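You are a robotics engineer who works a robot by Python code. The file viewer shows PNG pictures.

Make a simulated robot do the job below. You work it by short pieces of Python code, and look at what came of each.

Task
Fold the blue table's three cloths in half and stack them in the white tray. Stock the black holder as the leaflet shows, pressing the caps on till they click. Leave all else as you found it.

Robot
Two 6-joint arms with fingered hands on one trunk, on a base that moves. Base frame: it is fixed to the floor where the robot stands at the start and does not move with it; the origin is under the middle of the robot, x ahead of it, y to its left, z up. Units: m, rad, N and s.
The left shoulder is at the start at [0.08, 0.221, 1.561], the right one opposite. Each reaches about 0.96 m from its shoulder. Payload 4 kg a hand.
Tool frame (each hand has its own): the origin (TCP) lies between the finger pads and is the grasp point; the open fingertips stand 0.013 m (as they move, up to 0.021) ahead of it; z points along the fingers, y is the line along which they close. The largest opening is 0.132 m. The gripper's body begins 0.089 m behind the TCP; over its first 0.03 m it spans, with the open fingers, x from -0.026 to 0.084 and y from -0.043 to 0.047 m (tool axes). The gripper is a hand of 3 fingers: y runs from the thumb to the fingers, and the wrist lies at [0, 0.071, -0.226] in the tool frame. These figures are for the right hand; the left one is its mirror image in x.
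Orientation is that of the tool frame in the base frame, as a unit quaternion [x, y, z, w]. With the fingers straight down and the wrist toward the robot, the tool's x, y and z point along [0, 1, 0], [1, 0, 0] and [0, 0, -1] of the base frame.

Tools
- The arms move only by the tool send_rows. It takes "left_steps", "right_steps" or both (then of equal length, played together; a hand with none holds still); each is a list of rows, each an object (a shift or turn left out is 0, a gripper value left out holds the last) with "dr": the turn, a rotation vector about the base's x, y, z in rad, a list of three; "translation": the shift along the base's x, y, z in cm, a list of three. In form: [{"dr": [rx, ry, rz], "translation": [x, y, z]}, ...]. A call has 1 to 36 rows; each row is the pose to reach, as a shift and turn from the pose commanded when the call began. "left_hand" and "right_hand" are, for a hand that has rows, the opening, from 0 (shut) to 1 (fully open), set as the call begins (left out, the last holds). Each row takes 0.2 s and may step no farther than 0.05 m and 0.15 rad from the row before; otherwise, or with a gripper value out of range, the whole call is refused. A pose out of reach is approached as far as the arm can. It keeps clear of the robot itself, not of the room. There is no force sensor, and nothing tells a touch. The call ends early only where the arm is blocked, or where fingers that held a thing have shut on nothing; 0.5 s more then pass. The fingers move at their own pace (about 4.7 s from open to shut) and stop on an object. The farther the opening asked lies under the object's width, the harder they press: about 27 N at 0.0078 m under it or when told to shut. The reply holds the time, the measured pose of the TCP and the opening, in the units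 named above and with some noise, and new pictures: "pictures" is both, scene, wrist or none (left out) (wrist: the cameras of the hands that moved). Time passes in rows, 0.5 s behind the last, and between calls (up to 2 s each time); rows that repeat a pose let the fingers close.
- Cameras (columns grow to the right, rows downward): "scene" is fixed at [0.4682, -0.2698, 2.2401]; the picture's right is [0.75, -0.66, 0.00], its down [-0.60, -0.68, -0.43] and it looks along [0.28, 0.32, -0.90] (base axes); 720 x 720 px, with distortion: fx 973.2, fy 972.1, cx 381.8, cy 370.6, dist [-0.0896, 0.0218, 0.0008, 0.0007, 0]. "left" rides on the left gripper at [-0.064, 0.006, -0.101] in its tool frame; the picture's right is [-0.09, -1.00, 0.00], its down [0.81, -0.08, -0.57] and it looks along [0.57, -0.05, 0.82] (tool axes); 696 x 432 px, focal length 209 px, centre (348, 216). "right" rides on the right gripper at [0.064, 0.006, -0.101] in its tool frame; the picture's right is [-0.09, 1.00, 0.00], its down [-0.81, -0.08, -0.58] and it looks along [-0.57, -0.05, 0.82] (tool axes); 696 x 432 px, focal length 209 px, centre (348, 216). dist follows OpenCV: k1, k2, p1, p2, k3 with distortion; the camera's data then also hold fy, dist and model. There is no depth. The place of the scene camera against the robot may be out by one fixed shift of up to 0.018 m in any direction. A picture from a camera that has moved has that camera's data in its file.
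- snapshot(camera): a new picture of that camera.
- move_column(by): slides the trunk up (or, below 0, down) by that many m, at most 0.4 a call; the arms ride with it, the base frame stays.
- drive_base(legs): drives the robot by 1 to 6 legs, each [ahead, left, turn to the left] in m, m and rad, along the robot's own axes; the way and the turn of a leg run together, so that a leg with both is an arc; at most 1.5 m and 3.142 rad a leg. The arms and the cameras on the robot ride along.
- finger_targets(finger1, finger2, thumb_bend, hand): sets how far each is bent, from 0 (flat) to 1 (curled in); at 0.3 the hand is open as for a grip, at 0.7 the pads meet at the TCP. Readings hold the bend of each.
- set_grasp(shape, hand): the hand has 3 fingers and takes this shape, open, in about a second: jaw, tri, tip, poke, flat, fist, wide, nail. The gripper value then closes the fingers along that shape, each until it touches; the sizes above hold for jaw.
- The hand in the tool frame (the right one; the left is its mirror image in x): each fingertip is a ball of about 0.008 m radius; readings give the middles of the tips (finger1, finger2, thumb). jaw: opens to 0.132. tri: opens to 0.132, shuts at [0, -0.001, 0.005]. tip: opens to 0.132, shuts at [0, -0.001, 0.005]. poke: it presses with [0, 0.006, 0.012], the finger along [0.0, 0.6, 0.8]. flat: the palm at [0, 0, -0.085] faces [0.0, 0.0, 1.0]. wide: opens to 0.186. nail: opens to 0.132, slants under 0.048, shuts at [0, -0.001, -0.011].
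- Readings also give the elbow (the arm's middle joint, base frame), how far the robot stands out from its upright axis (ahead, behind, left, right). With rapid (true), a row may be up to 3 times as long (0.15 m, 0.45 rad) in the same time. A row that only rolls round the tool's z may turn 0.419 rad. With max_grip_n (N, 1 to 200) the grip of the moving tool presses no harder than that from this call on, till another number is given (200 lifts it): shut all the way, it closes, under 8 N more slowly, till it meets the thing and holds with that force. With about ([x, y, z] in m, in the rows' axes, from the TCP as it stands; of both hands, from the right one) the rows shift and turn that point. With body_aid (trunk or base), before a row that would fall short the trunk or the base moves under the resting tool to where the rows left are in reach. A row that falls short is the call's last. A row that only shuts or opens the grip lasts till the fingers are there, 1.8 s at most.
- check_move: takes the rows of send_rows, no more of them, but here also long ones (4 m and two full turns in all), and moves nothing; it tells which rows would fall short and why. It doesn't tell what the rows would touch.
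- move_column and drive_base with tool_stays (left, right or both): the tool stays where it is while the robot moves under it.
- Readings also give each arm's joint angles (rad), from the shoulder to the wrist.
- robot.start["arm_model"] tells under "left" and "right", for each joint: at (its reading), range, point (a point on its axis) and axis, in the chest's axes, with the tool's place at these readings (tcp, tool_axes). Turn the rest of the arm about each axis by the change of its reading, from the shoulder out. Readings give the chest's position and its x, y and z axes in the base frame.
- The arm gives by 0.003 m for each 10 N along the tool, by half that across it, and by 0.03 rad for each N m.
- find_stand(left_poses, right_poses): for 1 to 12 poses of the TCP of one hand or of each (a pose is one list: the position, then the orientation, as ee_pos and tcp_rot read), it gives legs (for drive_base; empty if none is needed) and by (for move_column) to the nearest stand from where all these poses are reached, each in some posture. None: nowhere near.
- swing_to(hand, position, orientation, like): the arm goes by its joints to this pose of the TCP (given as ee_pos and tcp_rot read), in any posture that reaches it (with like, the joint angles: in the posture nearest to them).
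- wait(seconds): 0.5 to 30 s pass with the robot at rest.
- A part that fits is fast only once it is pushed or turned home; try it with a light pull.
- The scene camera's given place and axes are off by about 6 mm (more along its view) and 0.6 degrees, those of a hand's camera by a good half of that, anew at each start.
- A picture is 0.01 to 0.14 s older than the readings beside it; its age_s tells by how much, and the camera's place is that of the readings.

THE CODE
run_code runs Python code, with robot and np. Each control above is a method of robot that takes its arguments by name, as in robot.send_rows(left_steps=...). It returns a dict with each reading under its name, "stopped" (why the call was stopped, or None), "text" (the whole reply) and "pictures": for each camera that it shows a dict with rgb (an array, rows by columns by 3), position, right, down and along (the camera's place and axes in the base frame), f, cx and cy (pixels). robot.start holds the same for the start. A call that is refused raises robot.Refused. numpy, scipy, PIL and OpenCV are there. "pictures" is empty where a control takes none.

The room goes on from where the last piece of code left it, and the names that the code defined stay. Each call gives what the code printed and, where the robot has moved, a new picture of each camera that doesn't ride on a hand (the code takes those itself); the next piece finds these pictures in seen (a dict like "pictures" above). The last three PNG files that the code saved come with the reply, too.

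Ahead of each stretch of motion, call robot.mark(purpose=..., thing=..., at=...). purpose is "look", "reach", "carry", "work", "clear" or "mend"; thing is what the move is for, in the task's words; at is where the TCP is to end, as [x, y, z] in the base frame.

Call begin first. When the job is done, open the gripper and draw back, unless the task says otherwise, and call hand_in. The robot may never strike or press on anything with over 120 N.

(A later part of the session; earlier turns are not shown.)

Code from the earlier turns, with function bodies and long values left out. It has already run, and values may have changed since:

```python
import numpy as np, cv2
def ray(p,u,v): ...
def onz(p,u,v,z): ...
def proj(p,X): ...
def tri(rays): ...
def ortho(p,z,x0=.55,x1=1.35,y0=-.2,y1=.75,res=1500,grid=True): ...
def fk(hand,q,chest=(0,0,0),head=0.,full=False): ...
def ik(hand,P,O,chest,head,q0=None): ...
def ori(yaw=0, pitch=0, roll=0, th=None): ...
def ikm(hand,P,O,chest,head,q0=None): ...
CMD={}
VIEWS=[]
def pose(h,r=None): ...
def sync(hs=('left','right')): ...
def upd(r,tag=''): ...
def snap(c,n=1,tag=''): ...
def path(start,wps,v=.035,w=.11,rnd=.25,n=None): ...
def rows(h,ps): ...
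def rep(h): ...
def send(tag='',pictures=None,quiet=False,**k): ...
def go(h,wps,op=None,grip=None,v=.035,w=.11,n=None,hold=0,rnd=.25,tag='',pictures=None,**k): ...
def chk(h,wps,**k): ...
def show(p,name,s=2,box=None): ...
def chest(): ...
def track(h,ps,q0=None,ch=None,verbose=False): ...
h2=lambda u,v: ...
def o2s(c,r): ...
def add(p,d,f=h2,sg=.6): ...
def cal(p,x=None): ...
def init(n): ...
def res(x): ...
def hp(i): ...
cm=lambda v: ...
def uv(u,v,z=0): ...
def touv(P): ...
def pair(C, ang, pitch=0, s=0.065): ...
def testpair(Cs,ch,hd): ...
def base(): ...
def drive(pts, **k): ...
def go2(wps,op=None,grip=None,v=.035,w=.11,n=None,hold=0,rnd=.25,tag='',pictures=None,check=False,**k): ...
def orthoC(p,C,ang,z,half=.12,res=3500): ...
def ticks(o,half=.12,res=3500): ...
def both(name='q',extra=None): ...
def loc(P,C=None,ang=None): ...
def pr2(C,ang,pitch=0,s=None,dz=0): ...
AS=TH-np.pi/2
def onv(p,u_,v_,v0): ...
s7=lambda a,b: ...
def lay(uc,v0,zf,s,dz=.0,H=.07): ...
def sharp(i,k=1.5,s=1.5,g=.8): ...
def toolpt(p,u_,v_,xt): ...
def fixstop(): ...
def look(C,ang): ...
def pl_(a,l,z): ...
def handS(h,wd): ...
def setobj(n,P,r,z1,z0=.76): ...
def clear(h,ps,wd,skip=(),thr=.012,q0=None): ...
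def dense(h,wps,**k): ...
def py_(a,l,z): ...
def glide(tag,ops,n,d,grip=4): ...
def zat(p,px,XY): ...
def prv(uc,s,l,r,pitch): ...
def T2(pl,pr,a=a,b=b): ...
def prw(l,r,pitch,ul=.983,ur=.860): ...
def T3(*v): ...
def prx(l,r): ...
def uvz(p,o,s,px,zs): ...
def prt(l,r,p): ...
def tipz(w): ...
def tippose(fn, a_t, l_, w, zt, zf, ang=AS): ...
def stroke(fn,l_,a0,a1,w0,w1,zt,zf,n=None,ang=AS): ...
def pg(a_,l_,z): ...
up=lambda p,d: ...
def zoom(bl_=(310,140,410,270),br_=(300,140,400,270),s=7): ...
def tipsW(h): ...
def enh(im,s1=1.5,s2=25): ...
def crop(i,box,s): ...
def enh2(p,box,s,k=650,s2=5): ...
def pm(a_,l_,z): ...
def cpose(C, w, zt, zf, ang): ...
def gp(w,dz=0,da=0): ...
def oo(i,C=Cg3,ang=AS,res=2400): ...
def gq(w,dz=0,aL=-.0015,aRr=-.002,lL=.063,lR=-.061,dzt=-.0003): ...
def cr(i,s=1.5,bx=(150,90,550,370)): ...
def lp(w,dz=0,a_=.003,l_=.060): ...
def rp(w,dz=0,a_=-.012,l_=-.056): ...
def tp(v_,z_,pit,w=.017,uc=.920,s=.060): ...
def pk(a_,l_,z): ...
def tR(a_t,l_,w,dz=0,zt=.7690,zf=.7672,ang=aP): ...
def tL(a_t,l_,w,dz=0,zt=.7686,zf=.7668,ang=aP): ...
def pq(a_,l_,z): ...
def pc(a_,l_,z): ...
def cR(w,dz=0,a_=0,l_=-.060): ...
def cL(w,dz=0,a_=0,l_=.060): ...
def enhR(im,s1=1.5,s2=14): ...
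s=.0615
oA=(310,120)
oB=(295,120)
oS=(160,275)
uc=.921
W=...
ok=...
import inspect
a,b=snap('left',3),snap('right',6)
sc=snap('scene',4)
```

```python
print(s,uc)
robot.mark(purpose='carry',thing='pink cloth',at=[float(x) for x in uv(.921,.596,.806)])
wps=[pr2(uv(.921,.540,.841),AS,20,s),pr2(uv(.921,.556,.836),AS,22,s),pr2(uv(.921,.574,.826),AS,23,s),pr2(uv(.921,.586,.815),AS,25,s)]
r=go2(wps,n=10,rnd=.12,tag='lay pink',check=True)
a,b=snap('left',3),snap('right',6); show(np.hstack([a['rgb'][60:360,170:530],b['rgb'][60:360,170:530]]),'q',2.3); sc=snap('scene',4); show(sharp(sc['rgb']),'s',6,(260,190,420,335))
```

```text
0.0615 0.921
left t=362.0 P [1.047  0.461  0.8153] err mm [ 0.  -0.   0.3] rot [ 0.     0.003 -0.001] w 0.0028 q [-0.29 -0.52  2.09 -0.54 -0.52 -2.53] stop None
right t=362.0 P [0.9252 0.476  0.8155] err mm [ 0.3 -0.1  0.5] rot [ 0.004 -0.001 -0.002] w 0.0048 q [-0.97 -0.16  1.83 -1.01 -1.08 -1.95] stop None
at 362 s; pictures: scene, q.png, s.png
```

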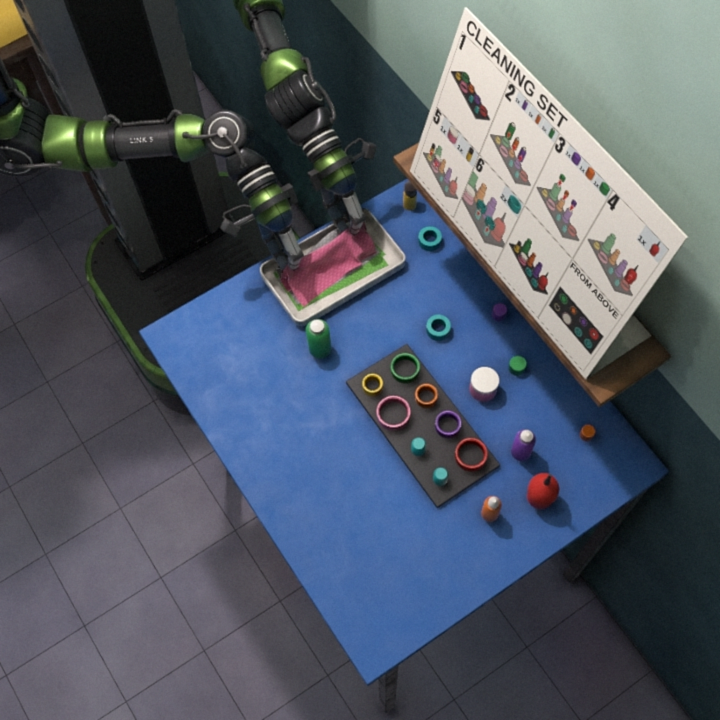

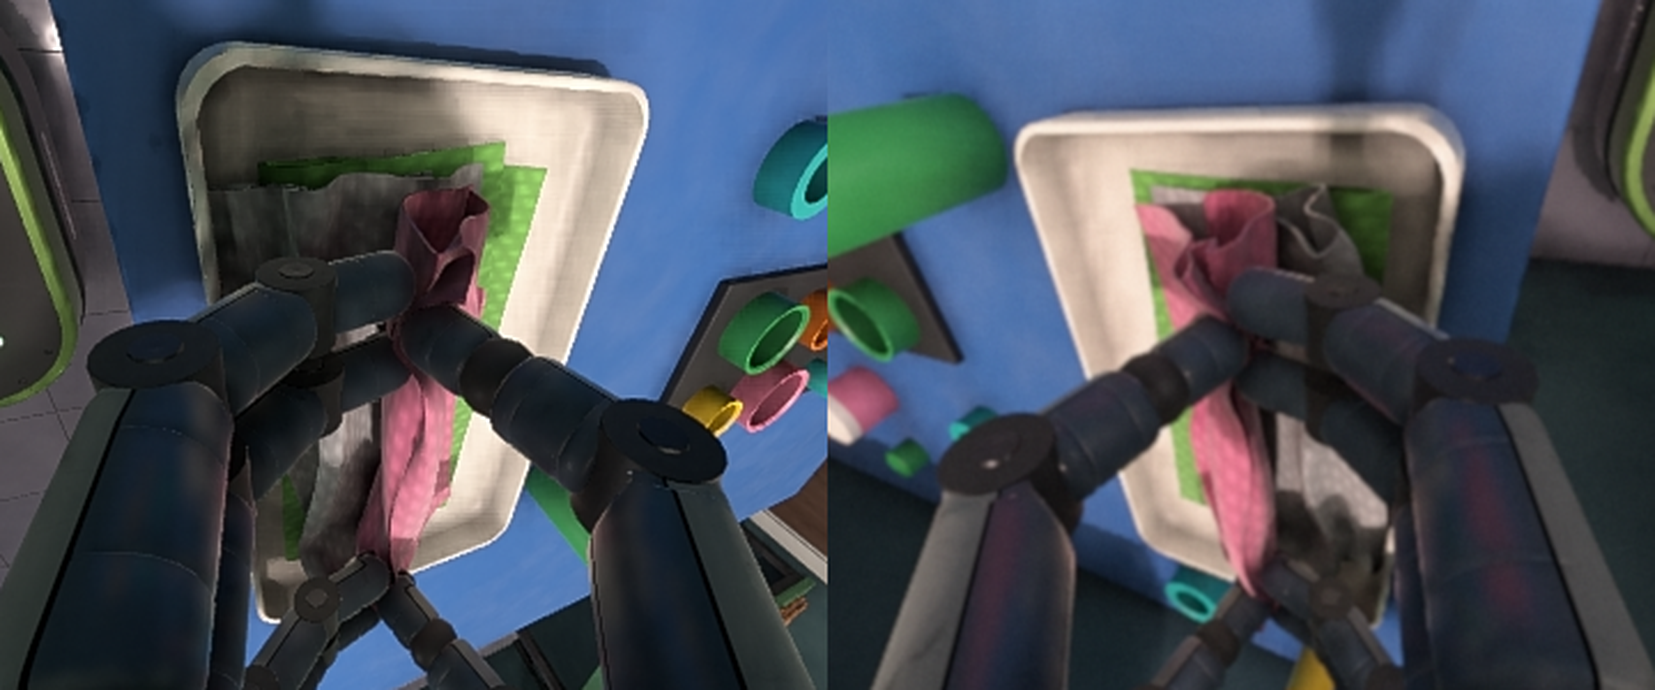

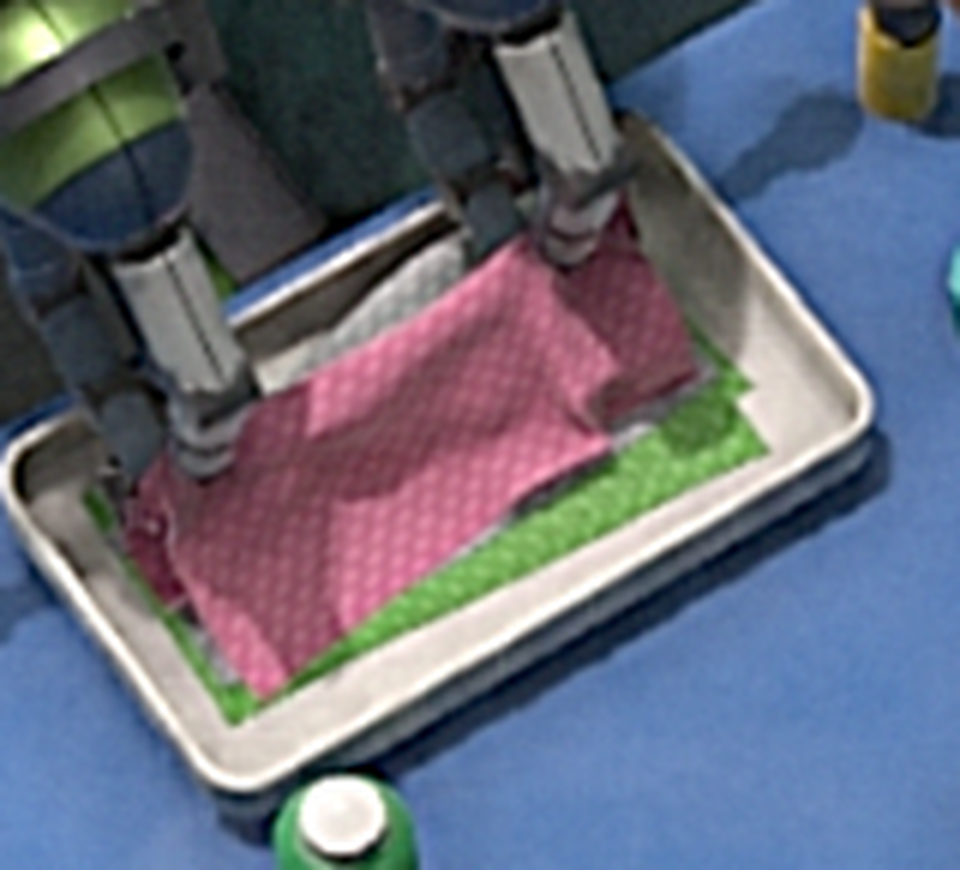

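```python
show(np.hstack([sharp(a['rgb'])[110:230,300:420],sharp(b['rgb'])[110:230,280:400]]),'q',7)
VIEWS['pk_l1']=a;VIEWS['pk_r1']=b
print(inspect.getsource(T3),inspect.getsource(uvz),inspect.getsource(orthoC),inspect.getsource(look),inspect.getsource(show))
```

```text
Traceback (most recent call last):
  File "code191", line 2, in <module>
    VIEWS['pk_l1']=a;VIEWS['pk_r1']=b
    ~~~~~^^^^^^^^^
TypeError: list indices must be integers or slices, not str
at 362 s; pictures: q.png
```

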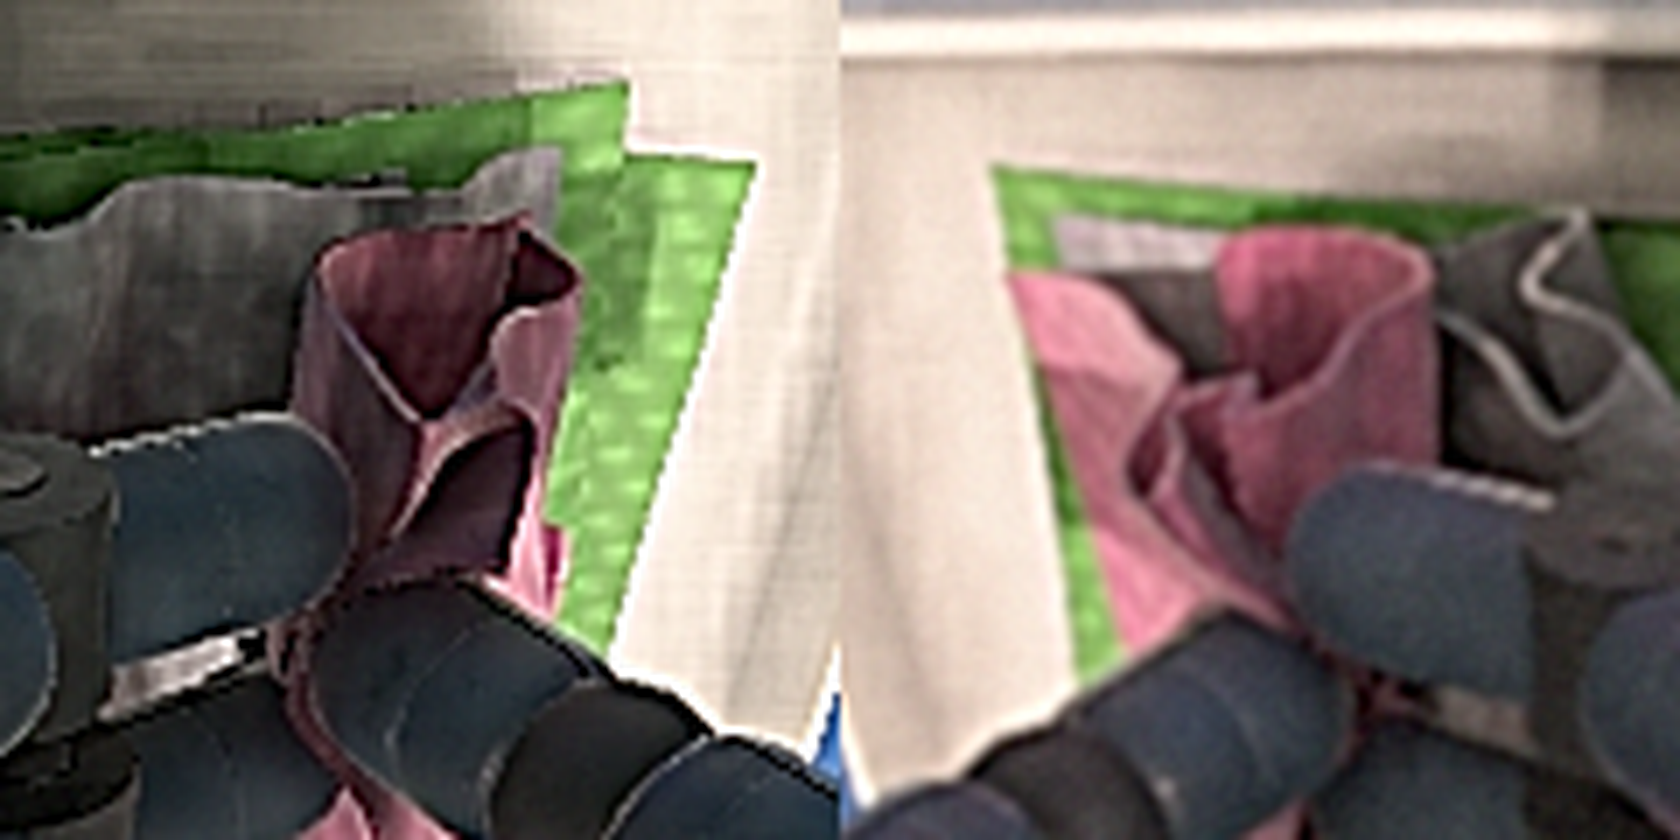

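```python
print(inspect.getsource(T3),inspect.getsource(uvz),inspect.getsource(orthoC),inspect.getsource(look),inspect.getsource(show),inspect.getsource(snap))
print('L knee');T3((a,(300,110),7,(578,272)),(sc,(260,190),6,(700,372)))
print('R far');T3((b,(280,110),7,(1005-840,272)),(sc,(260,190),6,(265,700)))
```

```text
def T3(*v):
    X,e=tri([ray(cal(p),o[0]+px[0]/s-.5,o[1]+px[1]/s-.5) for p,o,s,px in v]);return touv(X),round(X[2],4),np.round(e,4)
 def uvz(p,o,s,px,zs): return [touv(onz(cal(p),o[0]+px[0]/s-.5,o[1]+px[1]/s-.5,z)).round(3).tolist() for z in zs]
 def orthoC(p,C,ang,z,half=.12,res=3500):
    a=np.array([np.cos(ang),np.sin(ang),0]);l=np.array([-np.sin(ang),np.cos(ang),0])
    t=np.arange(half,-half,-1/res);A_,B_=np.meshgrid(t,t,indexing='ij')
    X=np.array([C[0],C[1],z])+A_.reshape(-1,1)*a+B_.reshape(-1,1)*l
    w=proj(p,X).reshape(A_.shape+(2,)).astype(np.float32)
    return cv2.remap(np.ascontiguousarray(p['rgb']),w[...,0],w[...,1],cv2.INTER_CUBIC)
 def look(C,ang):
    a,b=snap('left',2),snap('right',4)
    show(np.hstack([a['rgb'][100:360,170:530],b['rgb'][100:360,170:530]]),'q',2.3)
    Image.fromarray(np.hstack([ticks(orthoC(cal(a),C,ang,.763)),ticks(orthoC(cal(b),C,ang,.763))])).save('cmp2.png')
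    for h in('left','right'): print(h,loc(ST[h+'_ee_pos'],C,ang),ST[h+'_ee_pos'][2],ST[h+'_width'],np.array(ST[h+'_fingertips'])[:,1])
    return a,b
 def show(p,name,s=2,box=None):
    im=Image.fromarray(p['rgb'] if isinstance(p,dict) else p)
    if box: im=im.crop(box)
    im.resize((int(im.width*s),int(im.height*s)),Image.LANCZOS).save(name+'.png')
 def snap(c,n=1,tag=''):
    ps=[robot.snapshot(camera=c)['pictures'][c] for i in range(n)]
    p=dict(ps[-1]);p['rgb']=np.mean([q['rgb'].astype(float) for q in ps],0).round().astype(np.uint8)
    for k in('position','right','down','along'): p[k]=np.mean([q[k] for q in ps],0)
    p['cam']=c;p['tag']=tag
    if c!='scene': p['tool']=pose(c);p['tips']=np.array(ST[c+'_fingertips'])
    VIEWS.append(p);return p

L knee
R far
at 362 s; pictures: none, as the robot has not moved
```

```python
print('L knee',T3((a,(300,110),7,(578,272)),(sc,(260,190),6,(700,372))))
print('R far',T3((b,(280,110),7,(1005-840,272)),(sc,(260,190),6,(265,700))))
print('R near',uvz(b,(280,110),7,(1218-840,235),[.776,.78,.785]))
print('R near bulge',uvz(b,(280,110),7,(1430-840,265),[.78,.785,.79]))
print('L tip',uvz(a,(300,110),7,(522,215),[.776,.78,.785]))
print('L near bulge',uvz(a,(300,110),7,(318,262),[.78,.785,.79]))
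print('grey L',uvz(a,(300,110),7,(560,148),[.772,.776,.78]),'grey R',uvz(b,(280,110),7,(1055-840,215),[.772,.776]))
```

```text
L knee (array([1.0006, 0.5437]), np.float64(0.7742), array([0.0015, 0.0015]))
R far (array([0.8413, 0.5266]), np.float64(0.7689), array([0.0001, 0.0001]))
R near [[0.834, 0.559], [0.833, 0.562], [0.831, 0.565]]
R near bulge [[0.835, 0.584], [0.833, 0.586], [0.831, 0.588]]
L tip [[1.006, 0.554], [1.007, 0.556], [1.009, 0.56]]
L near bulge [[1.004, 0.578], [1.005, 0.58], [1.007, 0.583]]
grey L [[1.011, 0.548], [1.012, 0.551], [1.013, 0.553]] grey R [[0.834, 0.537], [0.833, 0.54]]
at 362 s; pictures: none, as the robot has not moved
```

```python
robot.mark(purpose='mend',thing='pink cloth',at=[float(x) for x in uv(.921,.534,.856)])
wps=[pr2(uv(.921,.572,.838),AS,23,s),pr2(uv(.921,.554,.856),AS,20,s),pr2(uv(.921,.534,.856),AS,20,s)]
r=go2(wps,n=7,rnd=.15,tag='relift pink',check=True)
a,b=snap('left',3),snap('right',6); show(np.hstack([sharp(a['rgb'])[100:280,300:460],sharp(b['rgb'])[100:280,240:400]]),'q',5); sc=snap('scene',4); show(sharp(sc['rgb']),'s',6,(260,190,420,335))
```

```text
left t=363.8 P [1.0409 0.4094 0.8564] err mm [ 0.3 -0.   0.4] rot [0.001 0.001 0.003] w 0.0028 q [-0.21 -0.34  2.13 -0.26 -0.77 -2.84] stop None
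right t=363.8 P [0.9184 0.4245 0.8561] err mm [-0.1 -0.   0.1] rot [-0.001  0.001  0.001] w 0.0048 q [-0.82 -0.04  1.86 -0.79 -1.1  -2.22] stop None
at 364 s; pictures: scene, q.png, s.png
```

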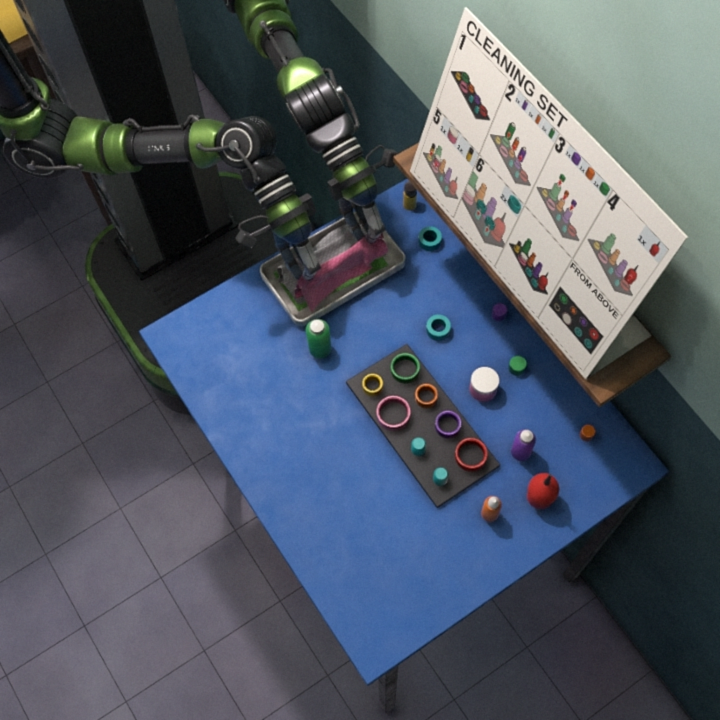

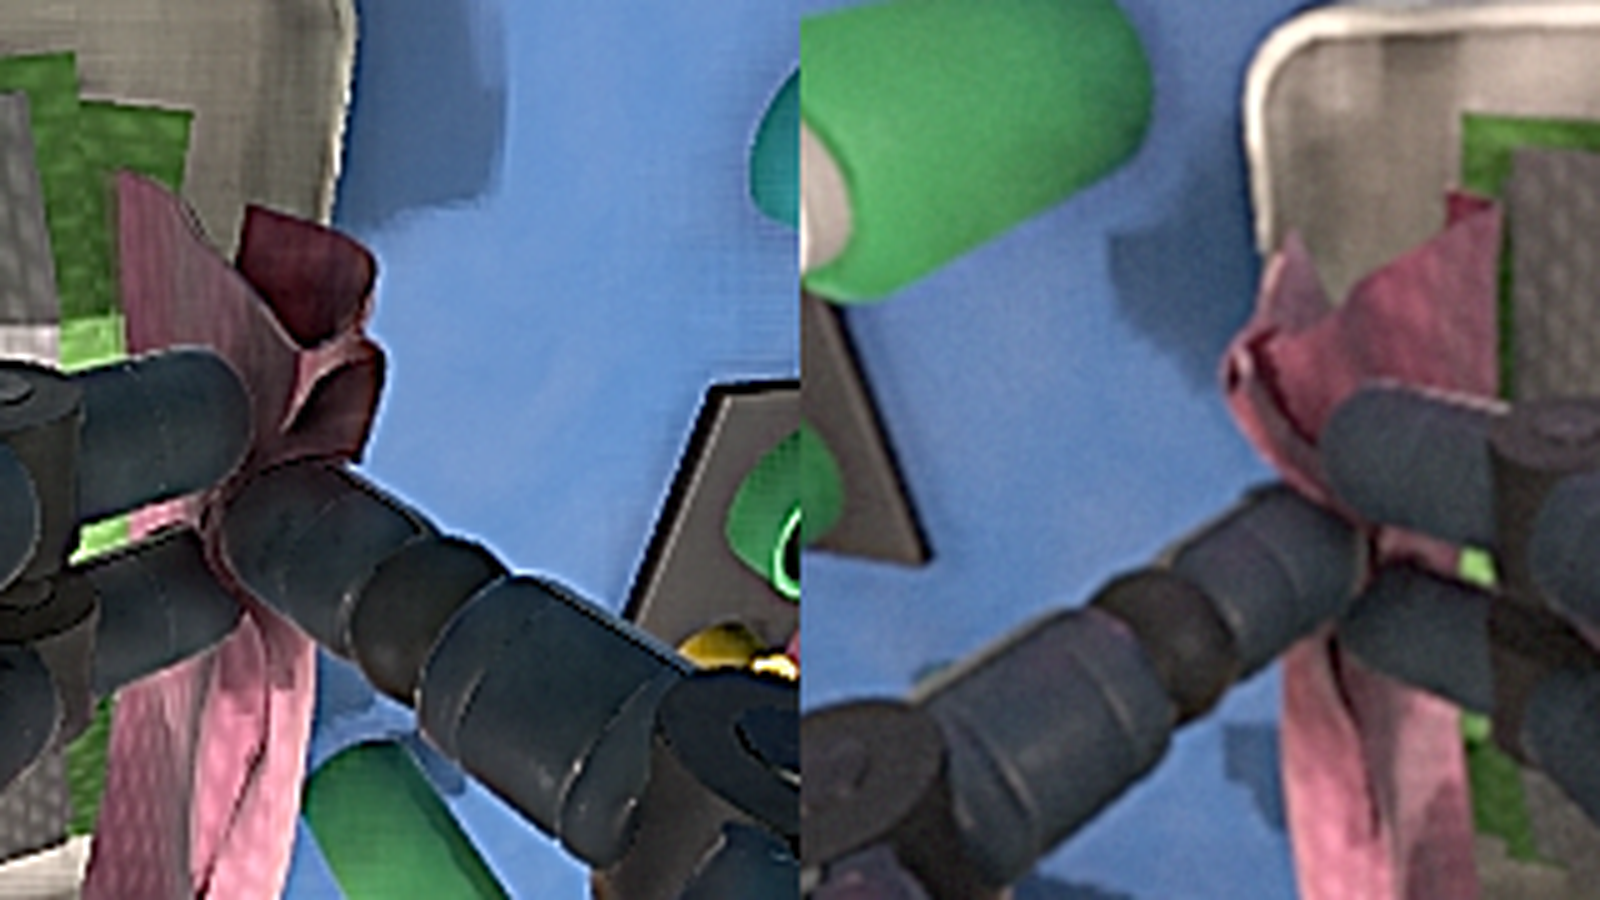

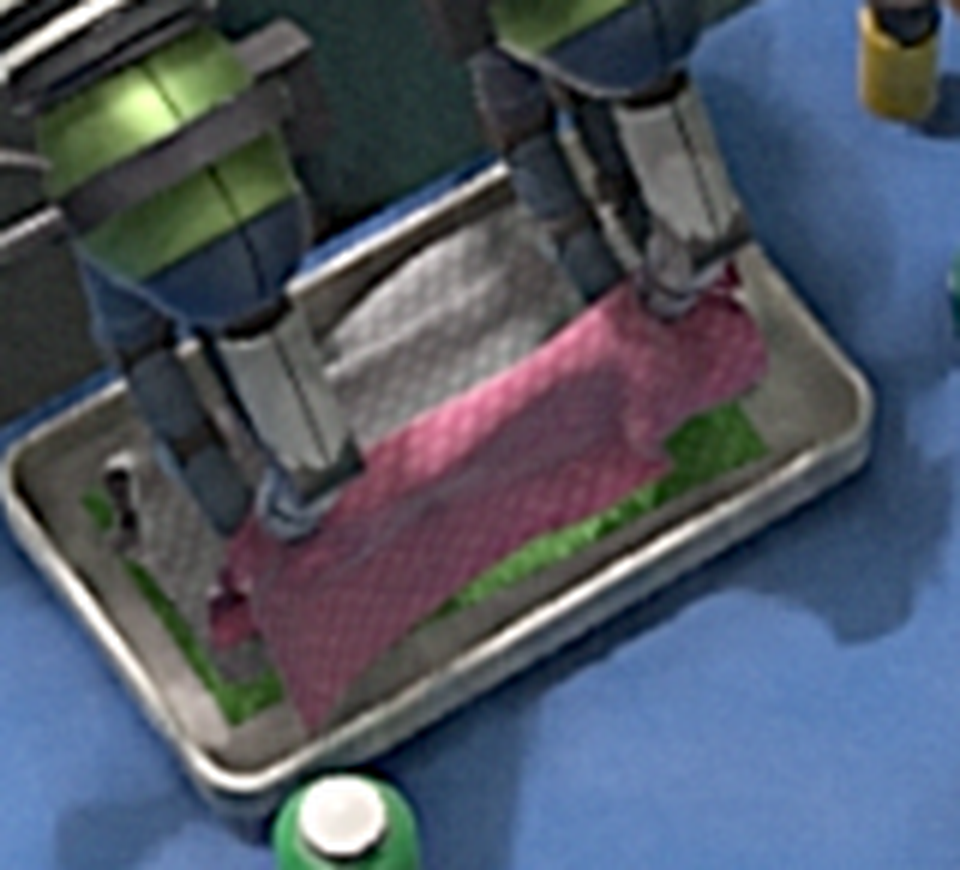

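```python
print('R far',T3((b,(240,100),5,(1295-800,228)),(sc,(260,190),6,(308,735))))
print('R near',T3((b,(240,100),5,(1450-800,193)),(sc,(260,190),6,(212,645))))
print('R near2',T3((b,(240,100),5,(1498-800,200)),(sc,(260,190),6,(208,598))))
print('L knee',T3((a,(300,100),5,(376,262)),(sc,(260,190),6,(768,365))))
print('L near',uvz(a,(300,100),5,(120,170),[.78,.79,.80]))
print('L far tip',uvz(a,(300,100),5,(246,205),[.79,.80,.81]))
```

```text
R far (array([0.8423, 0.5017]), np.float64(0.7869), array([0.0012, 0.0012]))
R near (array([0.8322, 0.5333]), np.float64(0.8025), array([0.0013, 0.0013]))
R near2 (array([0.8343, 0.542 ]), np.float64(0.8101), array([0.0019, 0.0019]))
L knee (array([1.0019, 0.5087]), np.float64(0.8243), array([0.0002, 0.0002]))
L near [[1.002, 0.533], [1.005, 0.535], [1.007, 0.538]]
L far tip [[0.999, 0.515], [1.002, 0.519], [1.005, 0.523]]
at 364 s; pictures: none, as the robot has not moved
```

```python
robot.mark(purpose='carry',thing='pink cloth',at=[float(x) for x in uv(.921,.590,.804)])
wps=[pr2(uv(.921,.535,.829),AS,20,s),pr2(uv(.921,.553,.821),AS,20,s),pr2(uv(.921,.573,.811),AS,20,s),pr2(uv(.921,.590,.804),AS,20,s)]
r=go2(wps,n=13,rnd=.06,tag='lay pink 2',check=True)
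a,b=snap('left',3),snap('right',6); show(np.hstack([sharp(a['rgb'])[100:280,300:460],sharp(b['rgb'])[100:280,240:400]]),'q',5); sc=snap('scene',4); show(sharp(sc['rgb']),'s',6,(260,190,420,335))
```

```text
left t=366.9 P [1.0477 0.4653 0.8042] err mm [0.2 0.3 0.2] rot [0.001 0.001 0.003] w 0.0028 q [-0.27 -0.49  2.08 -0.43 -0.6  -2.64] stop None
right t=366.9 P [0.926  0.4799 0.8043] err mm [ 0.6 -0.2  0.3] rot [-0.003  0.003 -0.001] w 0.0048 q [-0.94 -0.14  1.81 -0.91 -1.1  -2.  ] stop None
at 367 s; pictures: scene, q.png, s.png
```

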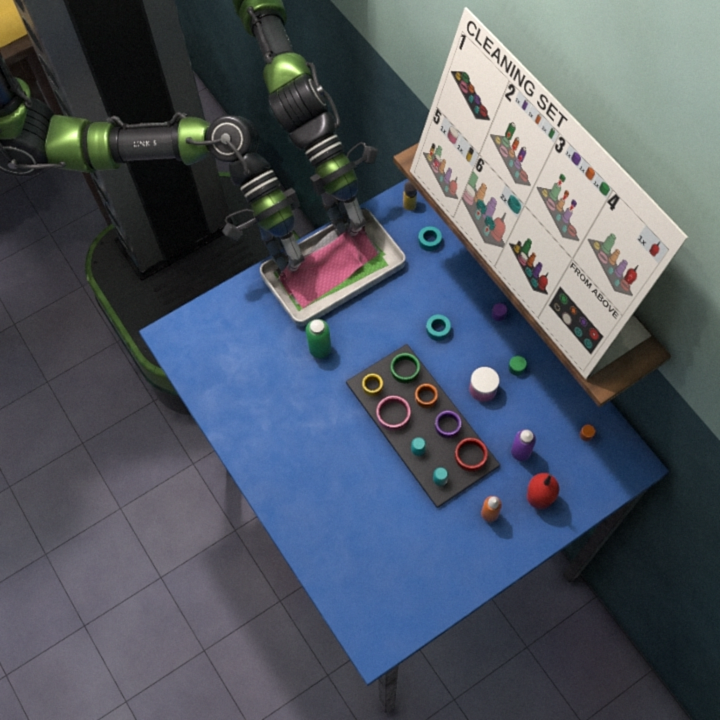

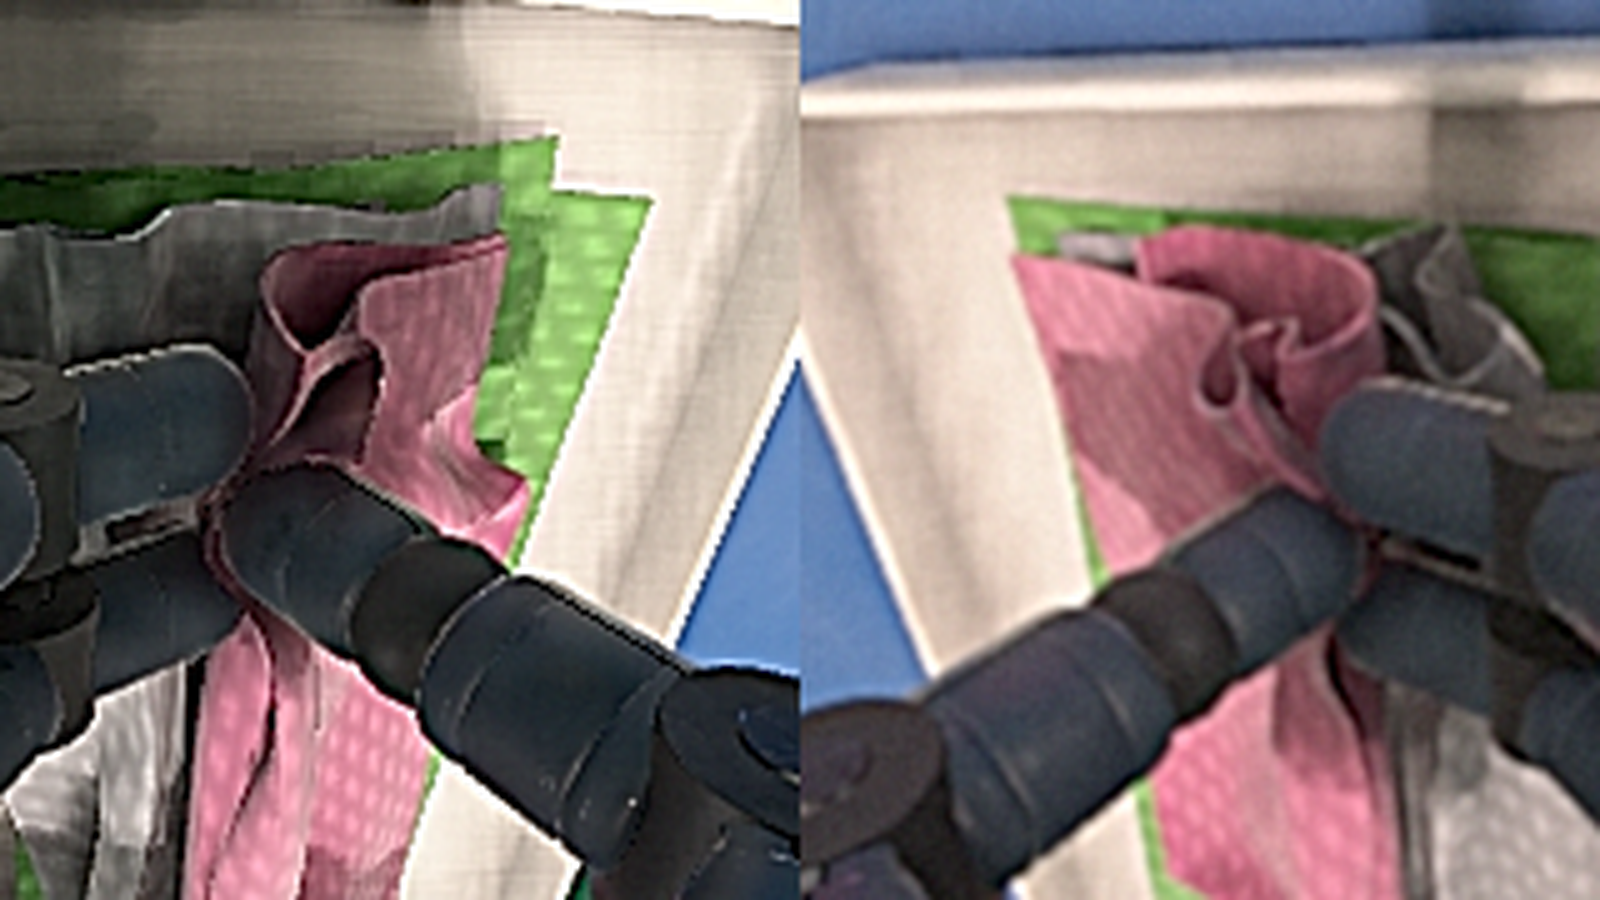

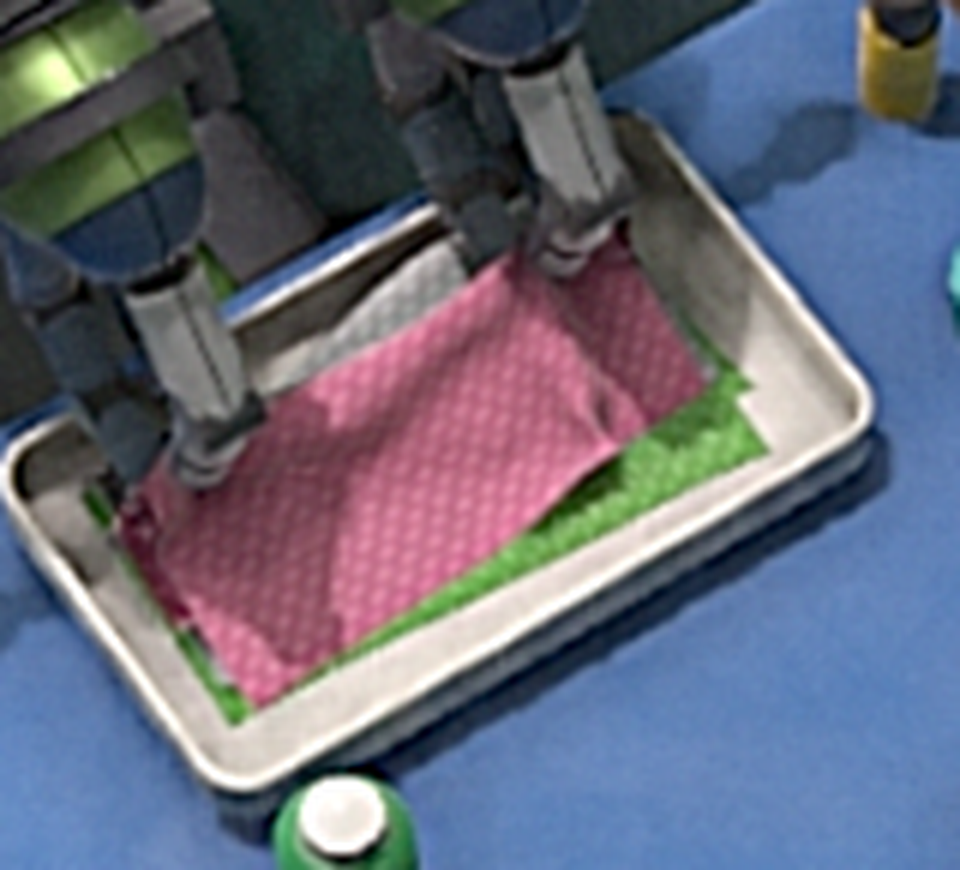

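```python
print('R far',T3((b,(240,100),5,(1012-800,255)),(sc,(260,190),6,(258,710))))
print('R near',T3((b,(240,100),5,(1138-800,245)),(sc,(260,190),6,(178,618))),uvz(b,(240,100),5,(1138-800,245),[.776,.78,.785]))
print('R bulge',uvz(b,(240,100),5,(1372-800,290),[.78,.785,.79,.80]))
print('R loop',uvz(b,(240,100),5,(1218-800,400),[.80,.81,.815]))
print('L corner',T3((a,(300,100),5,(508,235)),(sc,(260,190),6,(708,385))))
print('L bulge',uvz(a,(300,100),5,(262,285),[.78,.79,.80]))
print('L mid edge',T3((a,(300,100),5,(530,483)),(sc,(260,190),6,(615,452))))
```

```text
R far (array([0.8383, 0.5253]), np.float64(0.7684), array([0.0004, 0.0004]))
R near (array([0.8322, 0.5564]), np.float64(0.7819), array([0.0001, 0.0001])) [[0.834, 0.553], [0.833, 0.555], [0.831, 0.558]]
R bulge [[0.838, 0.587], [0.836, 0.589], [0.834, 0.591], [0.83, 0.595]]
R loop [[0.844, 0.575], [0.839, 0.58], [0.837, 0.583]]
L corner (array([1.0034, 0.5415]), np.float64(0.7674), array([0.0003, 0.0003]))
L bulge [[1.002, 0.585], [1.005, 0.589], [1.009, 0.593]]
L mid edge (array([0.966 , 0.5332]), np.float64(0.7769), array([0.0003, 0.0003]))
at 367 s; pictures: none, as the robot has not moved
```

```python
robot.mark(purpose='carry',thing='pink cloth',at=[float(x) for x in uv(.921,.604,.803)])
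r=go2([prx((.9825,.600,.803,15),(.8595,.607,.803,15))],n=5,rnd=0,tag='lay pink 3',check=True)
a,b=snap('left',3),snap('right',6); show(np.hstack([sharp(a['rgb'])[100:280,300:460],sharp(b['rgb'])[100:280,240:400]]),'q',5); sc=snap('scene',4); show(sharp(sc['rgb']),'s',6,(260,190,420,335))
```

```text
left t=368.5 P [1.0487 0.4753 0.804 ] err mm [0.  0.4 1. ] rot [-0.001  0.004 -0.001] w 0.0028 q [-0.26 -0.48  2.1  -0.33 -0.71 -2.73] stop None
right t=368.5 P [0.9281 0.4975 0.8029] err mm [ 0.6  0.5 -0.1] rot [ 0.003 -0.    -0.   ] w 0.0048 q [-0.94 -0.14  1.84 -0.81 -1.16 -2.07] stop None
at 369 s; pictures: scene, q.png, s.png
```

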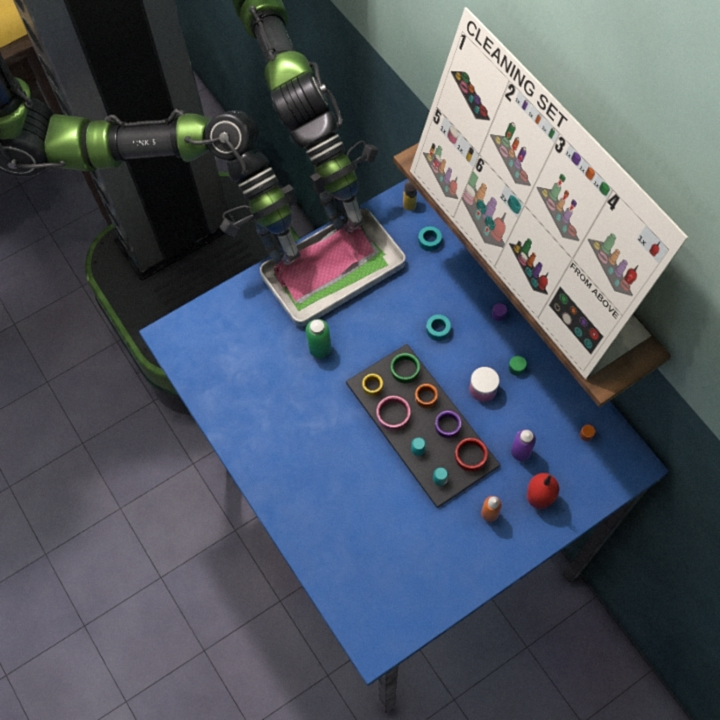

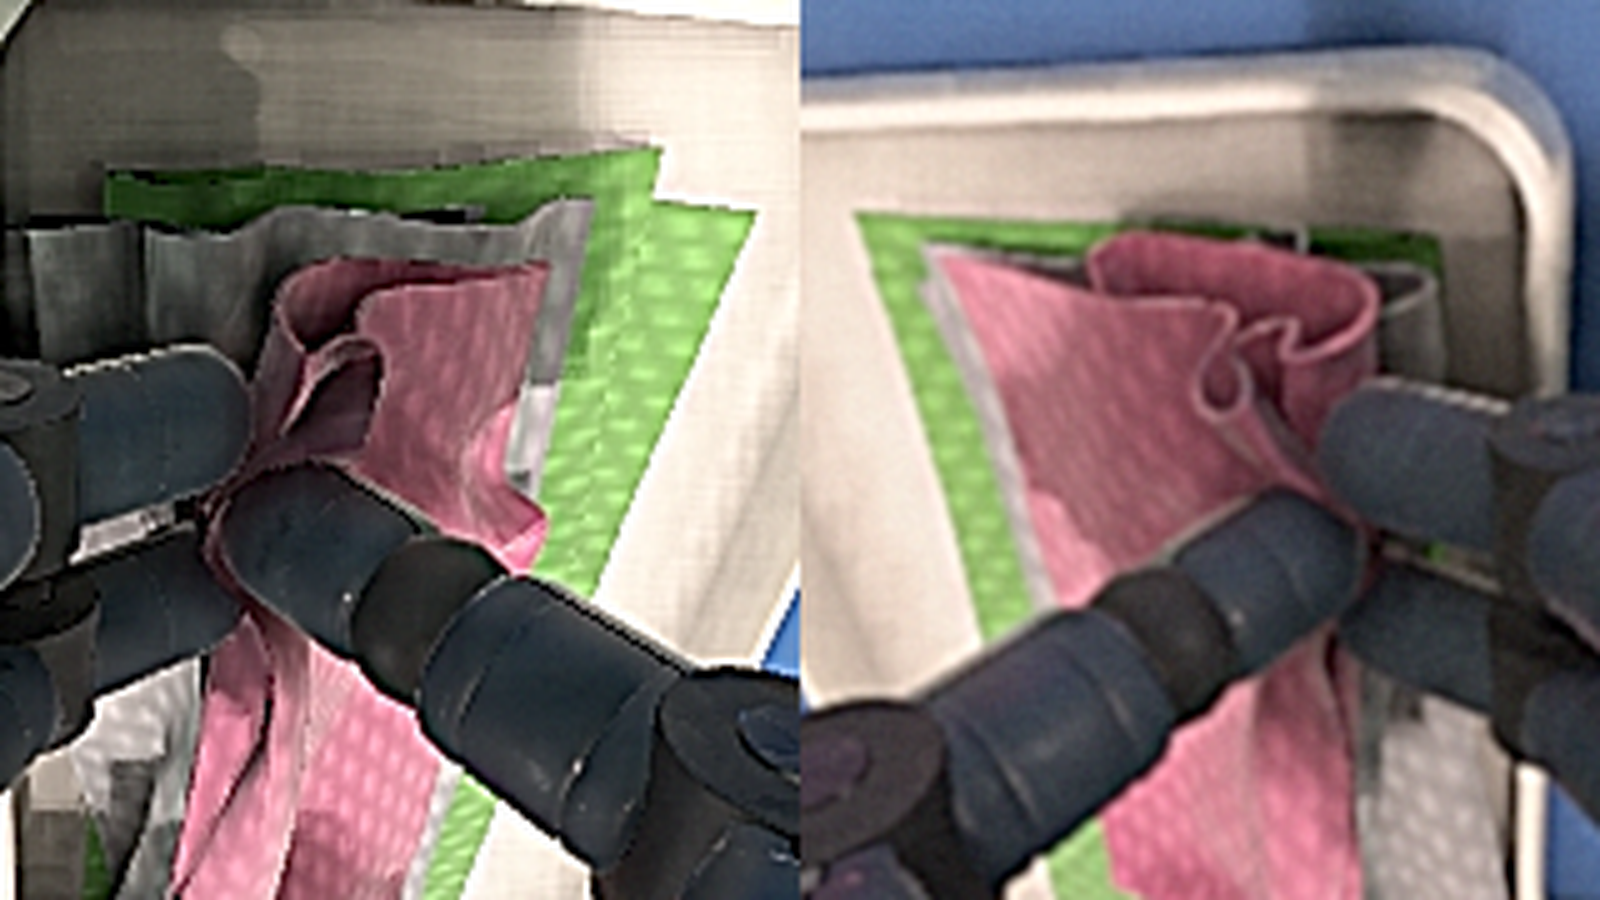

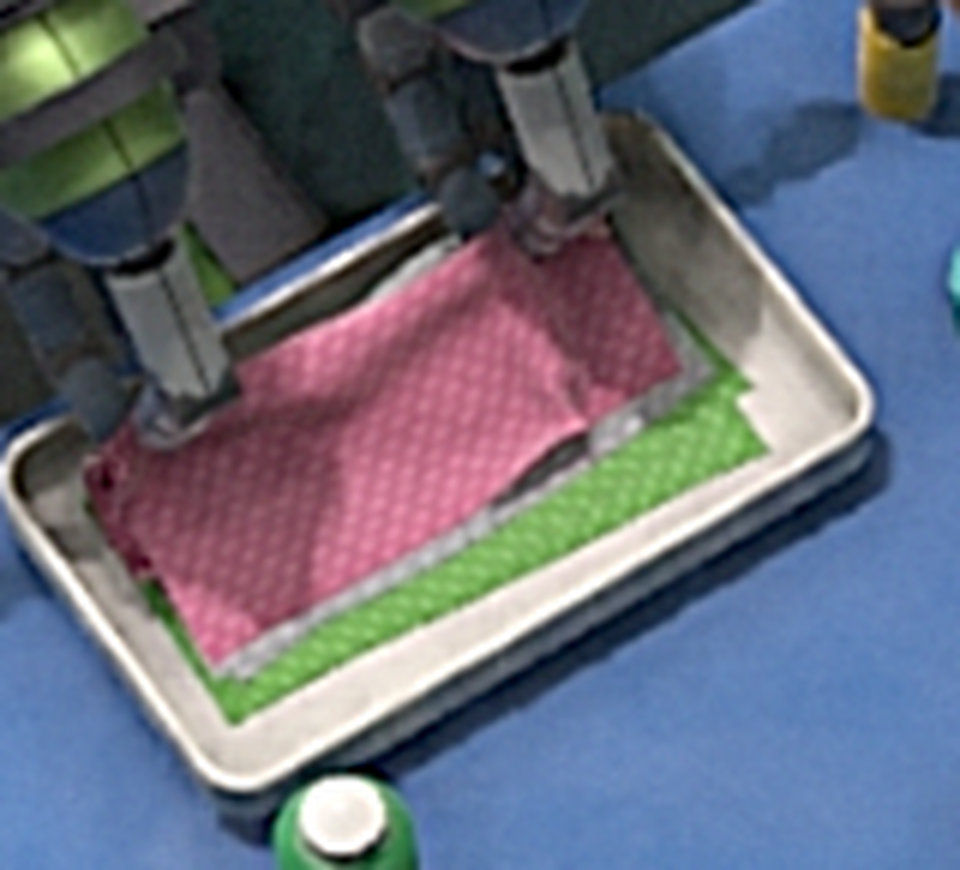

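```python
robot.mark(purpose='carry',thing='pink cloth',at=[float(x) for x in uv(.921,.584,.804)])
r=go2([prx((.9825,.583,.804,12),(.8595,.583,.804,12))],n=6,rnd=0,tag='centre pink',check=True)
a,b=snap('left',3),snap('right',6); show(np.hstack([sharp(a['rgb'])[100:280,300:460],sharp(b['rgb'])[100:280,240:400]]),'q',5); sc=snap('scene',4); show(sharp(sc['rgb']),'s',6,(260,190,420,335))
```

```text
left t=370.2 P [1.0469 0.4579 0.8046] err mm [ 0.3 -0.2  0.6] rot [-0.001  0.001  0.   ] w 0.0028 q [-0.23 -0.4   2.08 -0.26 -0.79 -2.81] stop None
right t=370.2 P [0.9248 0.4732 0.8046] err mm [0.3 0.1 0.6] rot [0.001 0.003 0.002] w 0.0048 q [-0.86 -0.09  1.81 -0.72 -1.15 -2.17] stop None
at 370 s; pictures: scene, q.png, s.png
```

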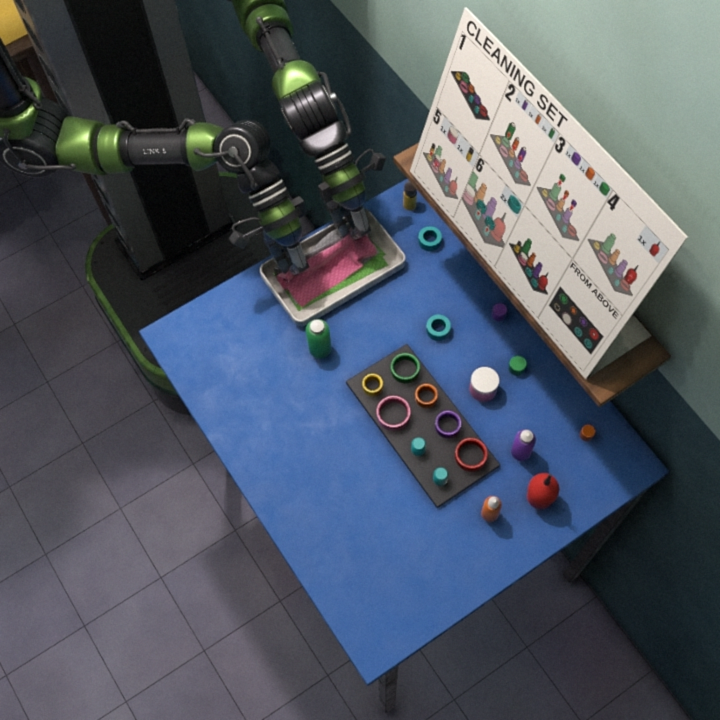

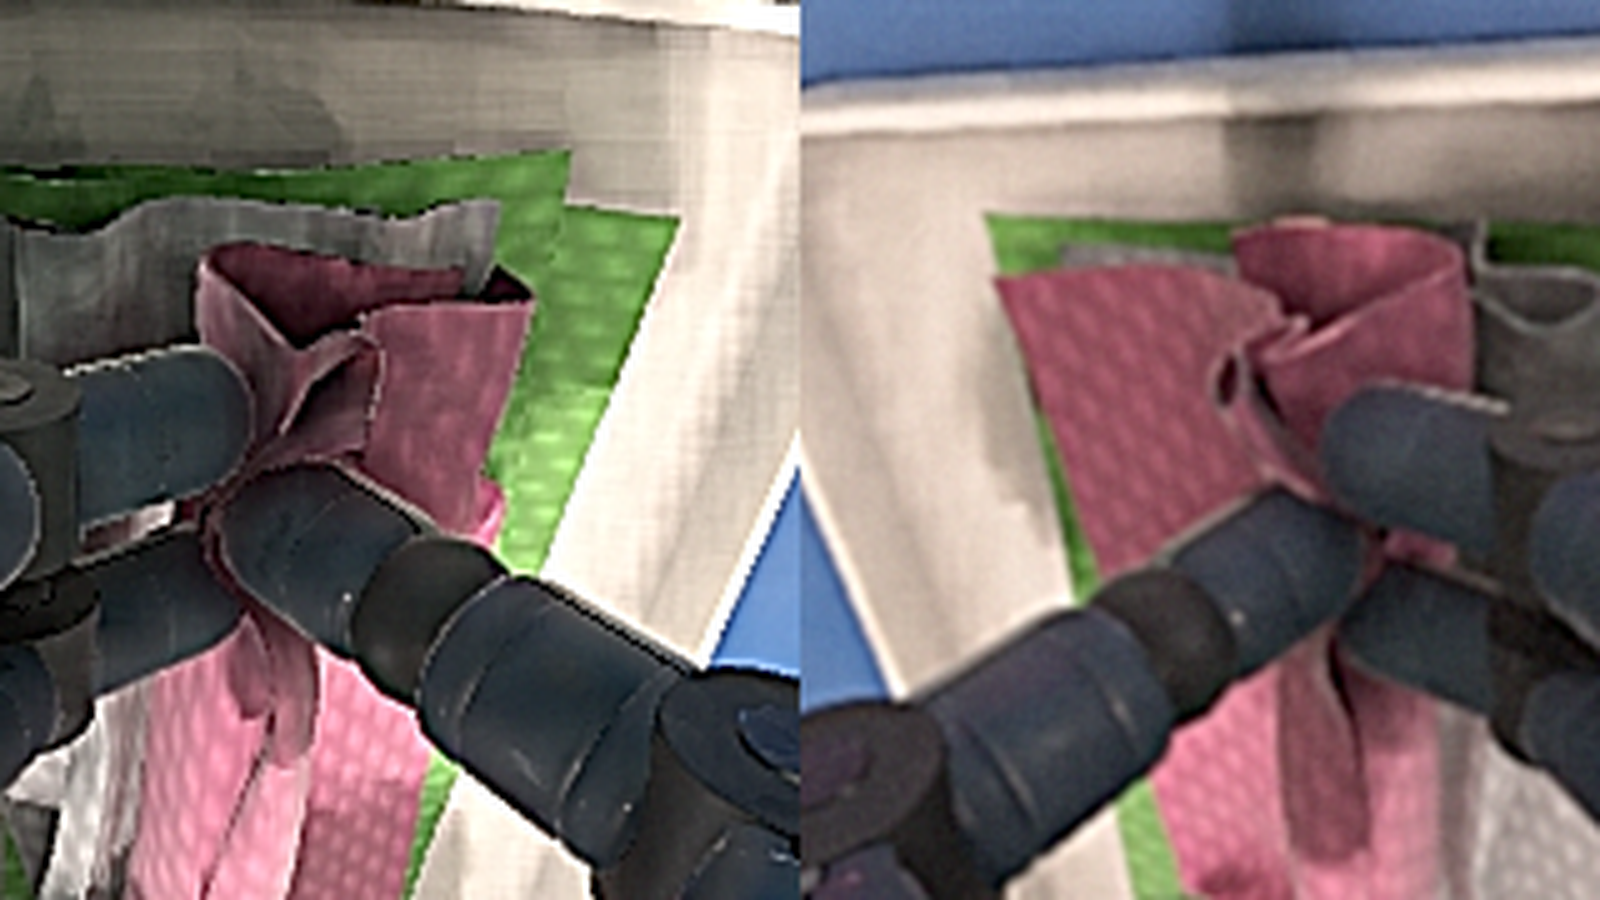

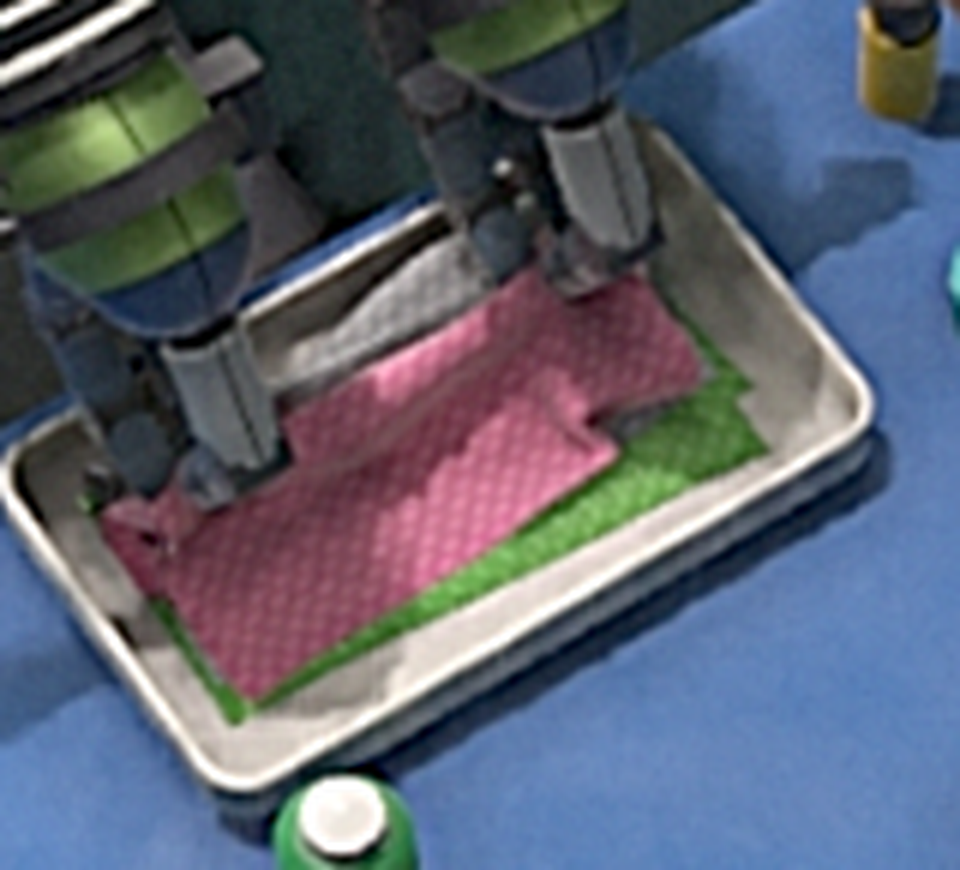

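```python
robot.mark(purpose='mend',thing='pink cloth',at=[float(x) for x in uv(.921,.576,.804)])
L=[(.562,.832,16),(.530,.849,20),(.526,.827,20),(.545,.819,20),(.564,.810,20),(.581,.804,20)]
R=[(.565,.830,16),(.535,.847,20),(.531,.823,20),(.545,.816,20),(.559,.809,20),(.572,.804,20)]
wps=[prx((.9825,)+l,(.8595,)+r_) for l,r_ in zip(L,R)]
r=go2(wps[:3],n=11,rnd=.08,tag='pink reset edge',check=True)
r=go2(wps[3:],n=8,rnd=.08,tag='pink lay 4',check=True)
a,b=snap('left',3),snap('right',6); show(np.hstack([sharp(a['rgb'])[100:280,300:460],sharp(b['rgb'])[100:280,240:400]]),'q',5); sc=snap('scene',4); show(sharp(sc['rgb']),'s',6,(260,190,420,335))
```

```text
left t=372.9 P [1.0396 0.4012 0.8272] err mm [-0.  -0.3  0.2] rot [0.003 0.001 0.001] w 0.0028 q [-0.21 -0.32  2.03 -0.28 -0.7  -2.82] stop None
right t=372.9 P [0.9184 0.4217 0.8234] err mm [0.2 0.2 0.4] rot [0.001 0.005 0.   ] w 0.0048 q [-0.81 -0.04  1.77 -0.82 -1.04 -2.15] stop None
left t=374.9 P [1.0464 0.4562 0.8046] err mm [0.  0.1 0.6] rot [0.001 0.001 0.001] w 0.0028 q [-0.26 -0.47  2.06 -0.4  -0.61 -2.67] stop None
right t=374.9 P [0.9236 0.4626 0.8044] err mm [0.4 0.4 0.4] rot [0.001 0.005 0.   ] w 0.0048 q [-0.9  -0.12  1.78 -0.89 -1.07 -2.04] stop None
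at 375 s; pictures: scene, q.png, s.png
```

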